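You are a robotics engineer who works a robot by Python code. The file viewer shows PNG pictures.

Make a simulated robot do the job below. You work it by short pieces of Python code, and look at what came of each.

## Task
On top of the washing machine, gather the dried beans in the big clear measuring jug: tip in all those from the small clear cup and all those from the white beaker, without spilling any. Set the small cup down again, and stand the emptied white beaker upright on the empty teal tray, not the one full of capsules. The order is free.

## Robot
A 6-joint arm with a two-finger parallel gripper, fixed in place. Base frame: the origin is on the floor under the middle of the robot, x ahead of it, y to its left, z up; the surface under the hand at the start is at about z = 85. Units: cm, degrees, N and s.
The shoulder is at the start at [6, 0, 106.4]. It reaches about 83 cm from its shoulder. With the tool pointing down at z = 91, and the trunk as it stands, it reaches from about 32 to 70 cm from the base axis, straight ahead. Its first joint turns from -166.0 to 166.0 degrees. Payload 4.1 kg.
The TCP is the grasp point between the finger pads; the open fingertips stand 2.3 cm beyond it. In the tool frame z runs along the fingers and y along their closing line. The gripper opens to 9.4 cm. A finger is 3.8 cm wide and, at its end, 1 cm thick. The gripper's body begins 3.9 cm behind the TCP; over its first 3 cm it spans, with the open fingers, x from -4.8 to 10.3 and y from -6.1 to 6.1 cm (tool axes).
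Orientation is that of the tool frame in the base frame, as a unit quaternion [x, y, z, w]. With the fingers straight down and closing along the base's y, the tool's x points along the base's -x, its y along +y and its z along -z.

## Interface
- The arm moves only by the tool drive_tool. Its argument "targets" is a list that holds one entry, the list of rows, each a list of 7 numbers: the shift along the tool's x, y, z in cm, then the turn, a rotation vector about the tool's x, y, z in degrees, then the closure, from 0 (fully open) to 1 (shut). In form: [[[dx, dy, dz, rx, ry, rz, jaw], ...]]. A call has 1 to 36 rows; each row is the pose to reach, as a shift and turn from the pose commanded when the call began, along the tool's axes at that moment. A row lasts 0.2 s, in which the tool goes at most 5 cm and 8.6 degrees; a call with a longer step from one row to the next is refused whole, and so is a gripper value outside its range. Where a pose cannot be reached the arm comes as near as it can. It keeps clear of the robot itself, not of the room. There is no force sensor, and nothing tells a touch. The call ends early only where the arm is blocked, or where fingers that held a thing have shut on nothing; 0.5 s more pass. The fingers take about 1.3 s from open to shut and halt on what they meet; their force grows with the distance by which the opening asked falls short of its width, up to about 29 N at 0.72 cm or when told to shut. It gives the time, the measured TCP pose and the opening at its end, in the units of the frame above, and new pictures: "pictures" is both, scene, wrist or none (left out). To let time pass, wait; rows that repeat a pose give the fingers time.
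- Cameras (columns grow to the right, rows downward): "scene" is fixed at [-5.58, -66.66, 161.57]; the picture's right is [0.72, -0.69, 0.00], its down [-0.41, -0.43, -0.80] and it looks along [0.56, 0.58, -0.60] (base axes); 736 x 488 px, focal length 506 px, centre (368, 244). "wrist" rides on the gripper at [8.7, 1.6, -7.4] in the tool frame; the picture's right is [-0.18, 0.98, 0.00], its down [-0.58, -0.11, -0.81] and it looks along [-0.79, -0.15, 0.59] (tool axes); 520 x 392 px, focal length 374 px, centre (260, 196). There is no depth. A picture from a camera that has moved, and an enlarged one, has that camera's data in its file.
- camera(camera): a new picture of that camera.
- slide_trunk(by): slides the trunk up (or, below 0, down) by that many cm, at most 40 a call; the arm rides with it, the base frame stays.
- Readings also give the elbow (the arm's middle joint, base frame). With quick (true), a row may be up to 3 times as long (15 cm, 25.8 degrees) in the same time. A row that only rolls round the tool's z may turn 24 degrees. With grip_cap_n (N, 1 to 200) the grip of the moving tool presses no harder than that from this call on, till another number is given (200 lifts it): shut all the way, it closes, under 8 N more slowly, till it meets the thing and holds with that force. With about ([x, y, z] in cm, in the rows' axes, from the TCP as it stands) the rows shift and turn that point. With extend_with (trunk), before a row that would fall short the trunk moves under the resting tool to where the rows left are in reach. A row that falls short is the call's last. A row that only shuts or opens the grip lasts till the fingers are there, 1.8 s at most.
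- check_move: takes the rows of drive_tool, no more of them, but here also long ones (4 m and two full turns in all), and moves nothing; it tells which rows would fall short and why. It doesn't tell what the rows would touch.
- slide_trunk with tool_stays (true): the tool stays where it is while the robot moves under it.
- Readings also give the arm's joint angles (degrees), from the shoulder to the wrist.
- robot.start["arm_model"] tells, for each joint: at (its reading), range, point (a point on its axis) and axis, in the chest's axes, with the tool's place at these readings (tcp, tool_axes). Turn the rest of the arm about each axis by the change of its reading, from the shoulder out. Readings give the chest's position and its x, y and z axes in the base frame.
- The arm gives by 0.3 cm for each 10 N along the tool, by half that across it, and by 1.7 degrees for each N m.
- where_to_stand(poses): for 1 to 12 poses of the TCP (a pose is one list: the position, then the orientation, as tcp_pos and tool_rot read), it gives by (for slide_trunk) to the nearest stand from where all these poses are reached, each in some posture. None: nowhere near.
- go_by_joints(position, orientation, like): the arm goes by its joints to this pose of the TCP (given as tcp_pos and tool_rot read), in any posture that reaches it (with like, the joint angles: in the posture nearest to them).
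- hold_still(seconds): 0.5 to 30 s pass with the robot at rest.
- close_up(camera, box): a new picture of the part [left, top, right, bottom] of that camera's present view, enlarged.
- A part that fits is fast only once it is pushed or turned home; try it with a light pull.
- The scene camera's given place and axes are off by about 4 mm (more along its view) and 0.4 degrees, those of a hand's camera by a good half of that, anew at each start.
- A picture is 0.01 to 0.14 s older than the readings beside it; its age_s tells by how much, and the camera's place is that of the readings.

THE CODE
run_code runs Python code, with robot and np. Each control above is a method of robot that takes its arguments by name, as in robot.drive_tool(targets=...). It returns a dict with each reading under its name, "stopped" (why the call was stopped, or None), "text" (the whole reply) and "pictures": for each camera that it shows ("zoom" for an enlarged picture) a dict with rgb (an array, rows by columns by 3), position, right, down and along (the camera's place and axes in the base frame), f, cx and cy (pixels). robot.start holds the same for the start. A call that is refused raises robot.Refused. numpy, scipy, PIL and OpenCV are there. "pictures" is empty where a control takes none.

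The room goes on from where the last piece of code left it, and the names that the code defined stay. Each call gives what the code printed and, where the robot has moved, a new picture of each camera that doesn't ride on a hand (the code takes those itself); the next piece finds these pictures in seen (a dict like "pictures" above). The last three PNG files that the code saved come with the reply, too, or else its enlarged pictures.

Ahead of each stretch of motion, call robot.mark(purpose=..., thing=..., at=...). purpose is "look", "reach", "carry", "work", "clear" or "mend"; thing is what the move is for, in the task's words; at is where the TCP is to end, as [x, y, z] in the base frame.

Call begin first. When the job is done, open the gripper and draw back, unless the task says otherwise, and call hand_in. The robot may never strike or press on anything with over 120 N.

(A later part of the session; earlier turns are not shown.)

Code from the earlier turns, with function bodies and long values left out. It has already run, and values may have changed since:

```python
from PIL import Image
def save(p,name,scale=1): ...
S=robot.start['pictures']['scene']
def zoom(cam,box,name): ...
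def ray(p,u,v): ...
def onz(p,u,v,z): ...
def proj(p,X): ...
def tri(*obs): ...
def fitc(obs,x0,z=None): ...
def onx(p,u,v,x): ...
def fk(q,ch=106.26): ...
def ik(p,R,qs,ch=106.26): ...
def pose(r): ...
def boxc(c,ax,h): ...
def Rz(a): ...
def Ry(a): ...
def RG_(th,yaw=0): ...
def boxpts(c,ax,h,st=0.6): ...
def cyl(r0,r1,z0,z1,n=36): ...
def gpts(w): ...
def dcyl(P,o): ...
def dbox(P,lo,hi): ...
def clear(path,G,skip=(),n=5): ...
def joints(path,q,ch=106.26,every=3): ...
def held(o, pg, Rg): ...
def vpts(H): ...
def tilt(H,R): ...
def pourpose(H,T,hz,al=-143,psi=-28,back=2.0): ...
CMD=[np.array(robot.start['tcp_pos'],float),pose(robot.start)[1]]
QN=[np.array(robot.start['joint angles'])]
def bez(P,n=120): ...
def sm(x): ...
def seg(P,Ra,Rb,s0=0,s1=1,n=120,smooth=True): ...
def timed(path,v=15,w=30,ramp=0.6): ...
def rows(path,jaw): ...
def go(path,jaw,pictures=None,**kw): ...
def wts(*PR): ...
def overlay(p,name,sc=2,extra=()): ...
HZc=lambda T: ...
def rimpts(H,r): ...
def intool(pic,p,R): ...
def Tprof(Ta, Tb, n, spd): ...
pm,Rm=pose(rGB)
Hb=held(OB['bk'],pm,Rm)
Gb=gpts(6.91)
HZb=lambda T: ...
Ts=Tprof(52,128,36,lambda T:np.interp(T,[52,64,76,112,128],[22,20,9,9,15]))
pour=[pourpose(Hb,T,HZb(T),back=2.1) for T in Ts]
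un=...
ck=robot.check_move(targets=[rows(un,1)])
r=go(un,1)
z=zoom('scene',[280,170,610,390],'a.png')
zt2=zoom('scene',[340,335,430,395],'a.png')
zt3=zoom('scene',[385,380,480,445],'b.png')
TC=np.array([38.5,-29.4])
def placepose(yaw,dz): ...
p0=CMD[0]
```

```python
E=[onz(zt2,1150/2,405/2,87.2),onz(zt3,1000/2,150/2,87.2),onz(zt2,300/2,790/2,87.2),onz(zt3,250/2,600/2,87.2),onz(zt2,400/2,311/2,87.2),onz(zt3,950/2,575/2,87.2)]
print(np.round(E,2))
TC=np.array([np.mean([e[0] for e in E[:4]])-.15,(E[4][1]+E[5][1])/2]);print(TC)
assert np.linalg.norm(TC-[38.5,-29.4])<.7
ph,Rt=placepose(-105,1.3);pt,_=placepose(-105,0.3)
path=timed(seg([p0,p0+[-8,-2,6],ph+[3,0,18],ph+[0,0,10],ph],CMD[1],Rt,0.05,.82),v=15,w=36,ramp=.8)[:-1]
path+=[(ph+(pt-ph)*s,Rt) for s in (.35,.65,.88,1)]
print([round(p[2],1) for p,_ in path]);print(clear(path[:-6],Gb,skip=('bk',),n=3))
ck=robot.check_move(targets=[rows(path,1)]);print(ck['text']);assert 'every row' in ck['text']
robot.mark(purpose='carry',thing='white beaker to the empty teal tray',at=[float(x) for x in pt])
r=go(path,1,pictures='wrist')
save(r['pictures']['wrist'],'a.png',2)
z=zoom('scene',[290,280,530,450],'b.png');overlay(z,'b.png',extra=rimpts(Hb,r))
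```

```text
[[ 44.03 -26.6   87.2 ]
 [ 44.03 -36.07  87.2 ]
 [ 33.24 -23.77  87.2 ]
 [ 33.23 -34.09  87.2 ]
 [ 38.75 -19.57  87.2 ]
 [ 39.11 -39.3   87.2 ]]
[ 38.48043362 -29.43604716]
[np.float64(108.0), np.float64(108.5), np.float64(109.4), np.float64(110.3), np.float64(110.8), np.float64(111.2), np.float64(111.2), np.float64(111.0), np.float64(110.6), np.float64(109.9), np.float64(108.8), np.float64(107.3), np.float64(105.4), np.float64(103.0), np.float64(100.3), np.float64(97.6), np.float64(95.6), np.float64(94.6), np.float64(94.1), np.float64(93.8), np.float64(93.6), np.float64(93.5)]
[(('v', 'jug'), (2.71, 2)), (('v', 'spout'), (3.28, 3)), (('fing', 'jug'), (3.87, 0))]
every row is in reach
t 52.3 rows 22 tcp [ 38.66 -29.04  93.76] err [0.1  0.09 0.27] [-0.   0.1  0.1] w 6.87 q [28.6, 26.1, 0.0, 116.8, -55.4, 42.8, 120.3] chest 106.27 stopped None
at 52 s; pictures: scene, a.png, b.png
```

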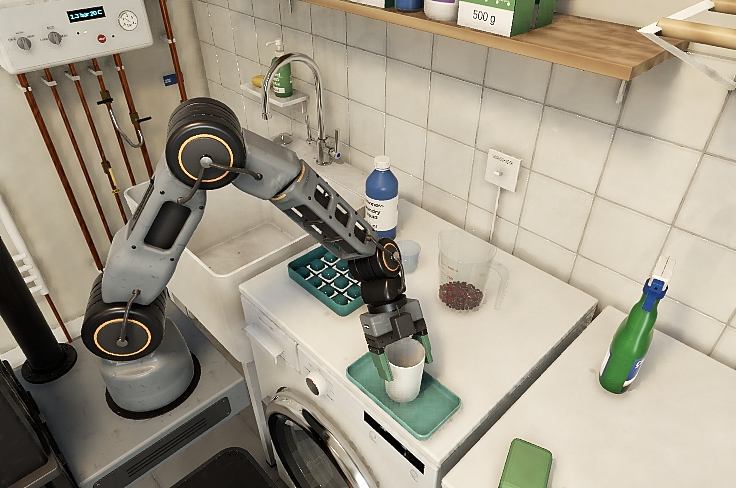

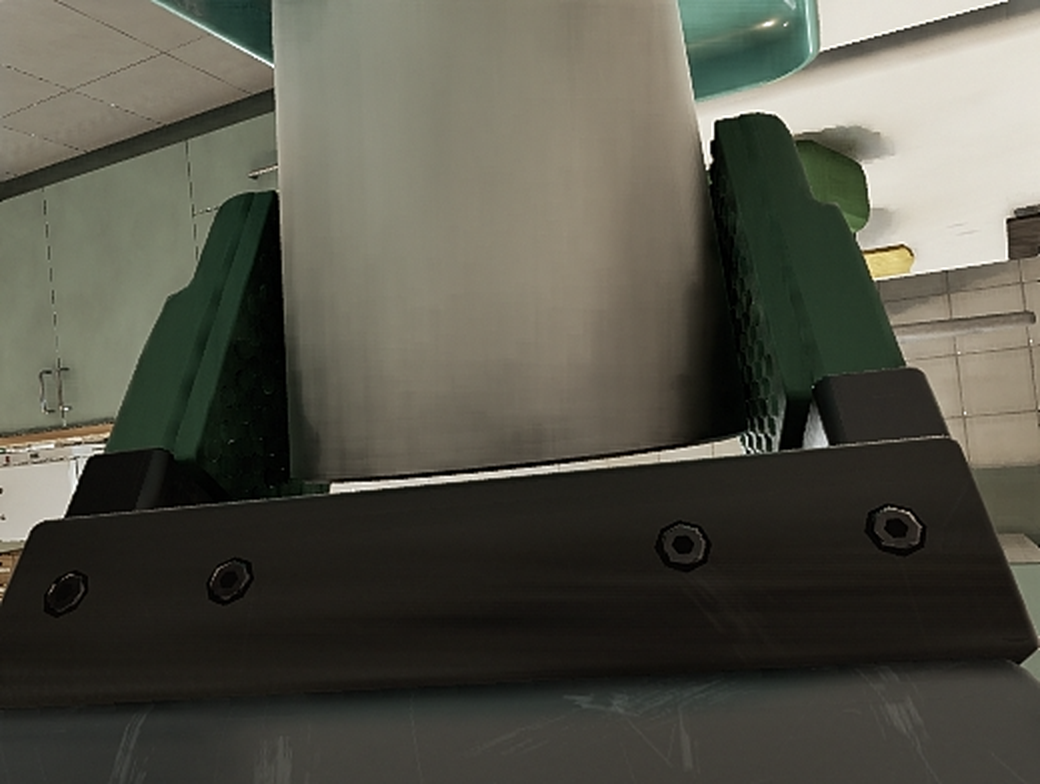

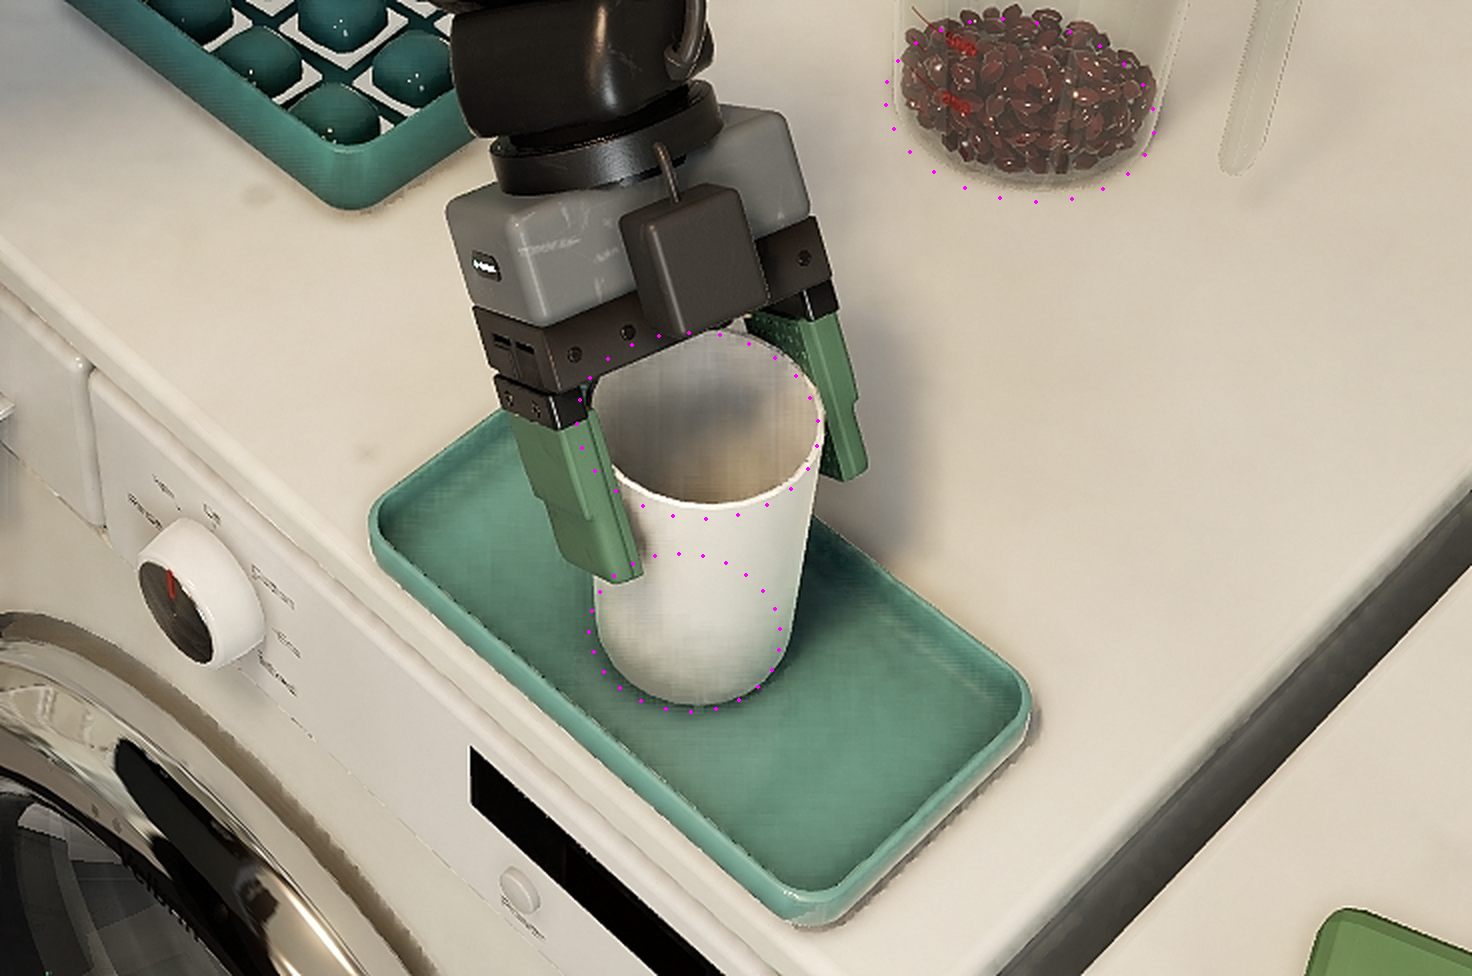

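```python
pe=pt-9*Rt[:,2]+[0,4,13]
path=timed(seg([pt,pt-9*Rt[:,2],pe],Rt,Rt),v=15)
ck=robot.check_move(targets=[rows(path,0)]);print(ck['text']);assert 'every row' in ck['text']
robot.mark(purpose='clear',thing='white beaker',at=[float(x) for x in pe])
r=go([(pt,Rt)],0);assert r['gripper_width']>9
r=go(path,0,pictures='wrist')
z=zoom('scene',[230,150,680,470],'a.png');save(z,'a.png',2)
z=zoom('scene',[350,170,550,330],'b.png');save(z,'b.png',2)
z=zoom('scene',[275,230,410,325],'c.png')
```

```text
every row is in reach
t 53.3 rows 1 tcp [ 38.67 -28.99  93.46] err [ 0.11  0.14 -0.03] [-0.   0.1  0.1] w 9.39 q [28.6, 26.3, 0.0, 116.9, -55.6, 42.6, 120.7] chest 106.26 stopped None
t 55.8 rows 11 tcp [ 39.97 -20.16 113.96] err [ 0.07 -0.02  0.1 ] [-0.1  0.   0.1] w 9.39 q [15.6, 3.1, 0.0, 108.2, -37.1, 72.3, 102.1] chest 106.26 stopped None
at 56 s; pictures: scene, a.png, b.png, c.png
```

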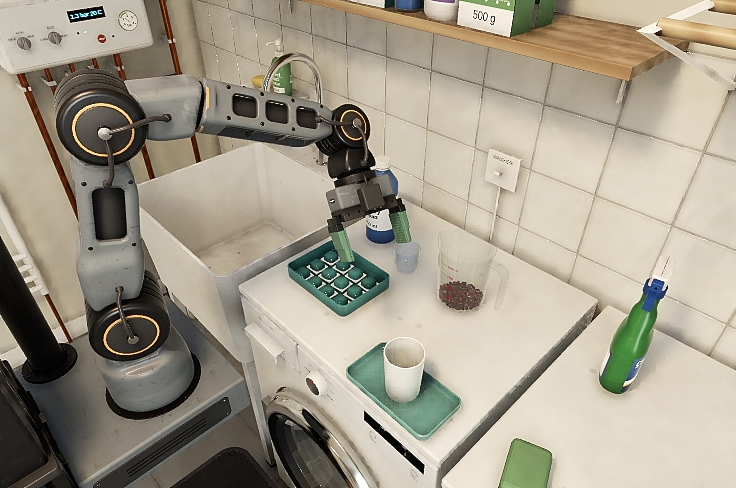

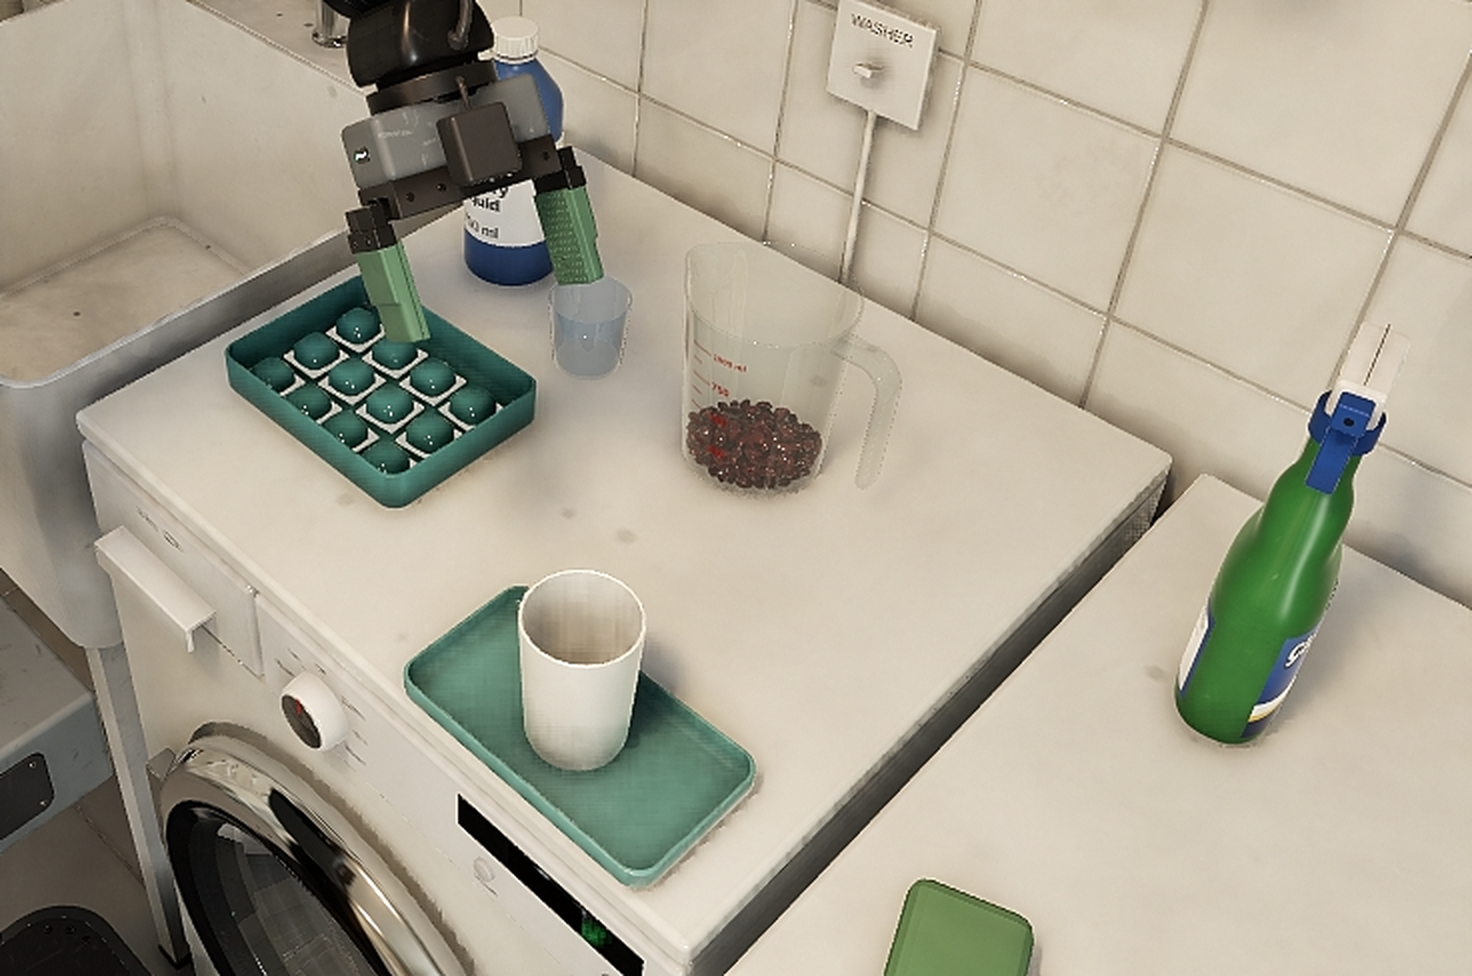

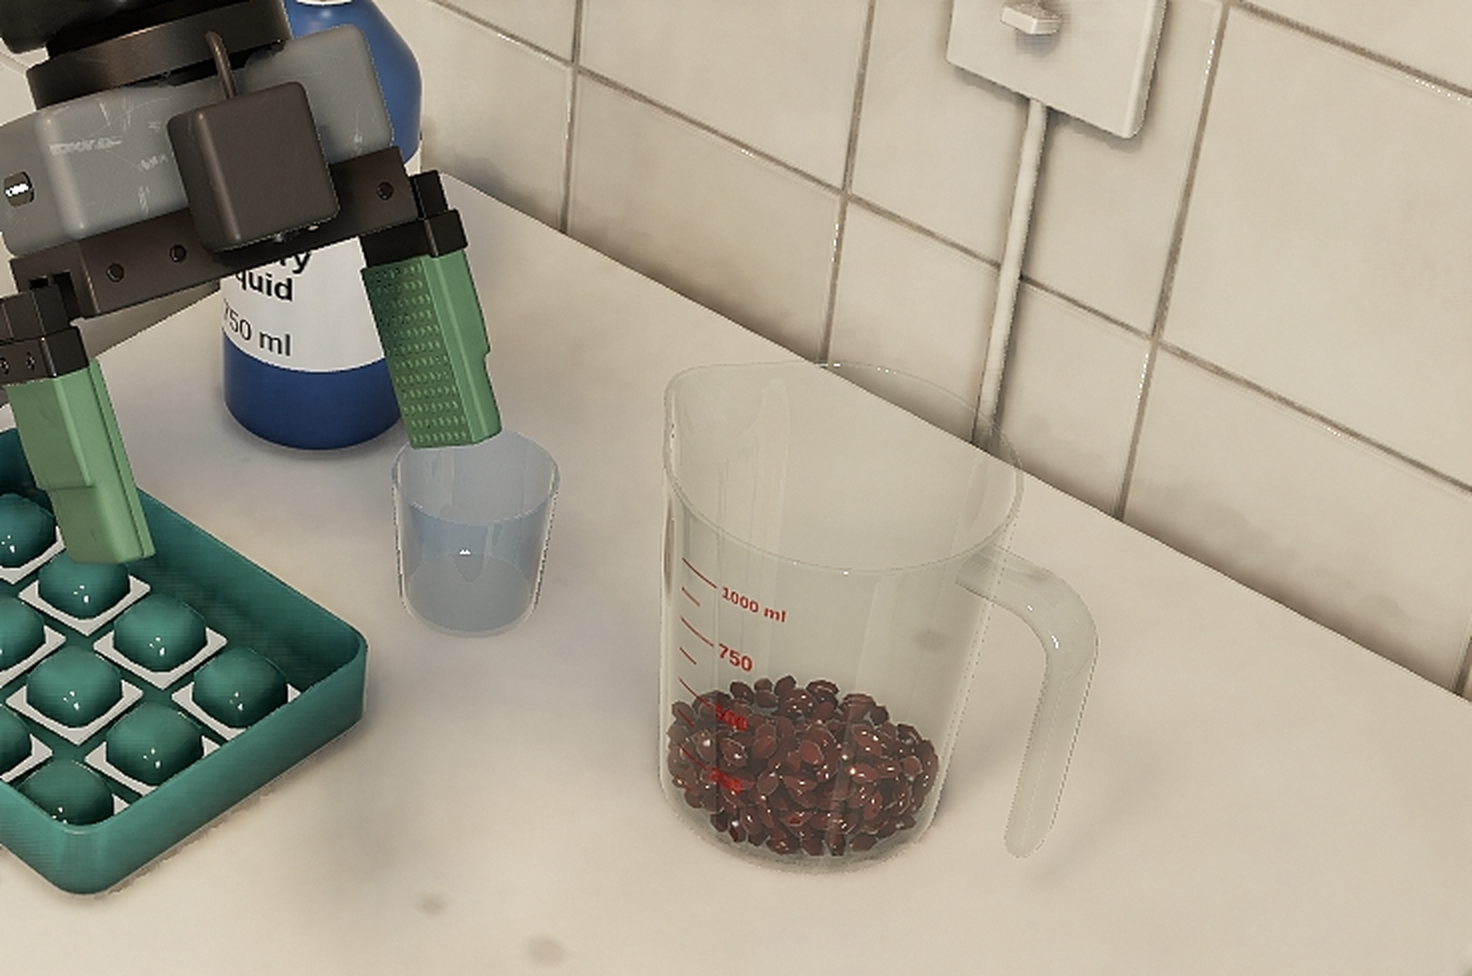

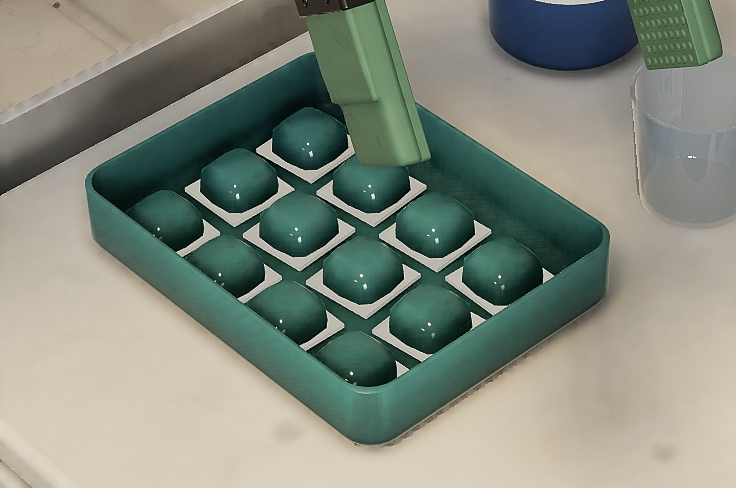

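```python
S2=robot.camera(camera='scene')['pictures']['scene']
A=np.hstack([S['rgb'][360:488,290:450],S2['rgb'][360:488,290:450]])
Image.fromarray((255*(A/255.)**.6).astype(np.uint8)).resize((1440,576),Image.LANCZOS).save('a.png')
z=zoom('scene',[340,400,460,480],'b.png')
```

```text
at 56 s; pictures: a.png, b.png
```

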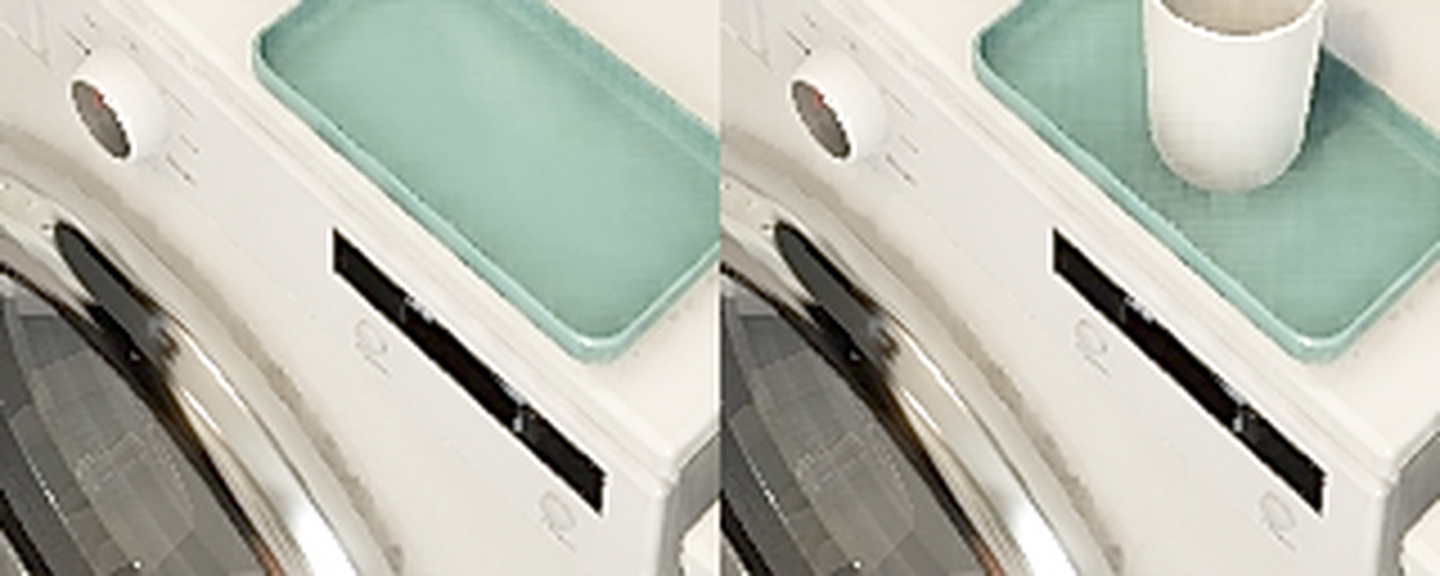

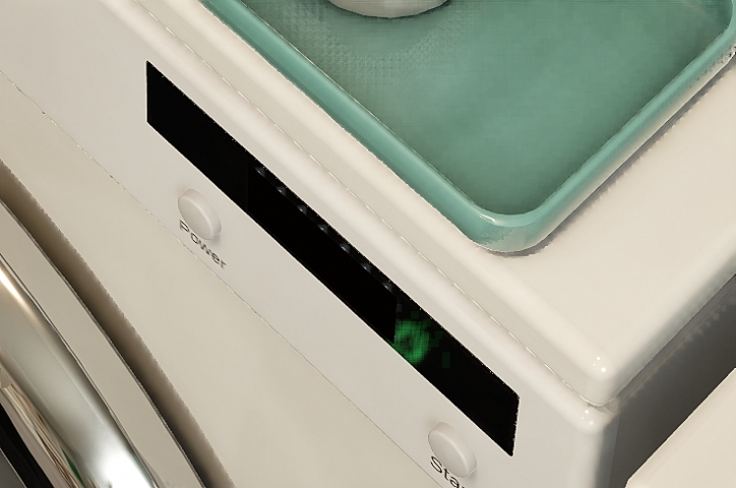

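Request:
hand_in()

```text
Handed in.
```

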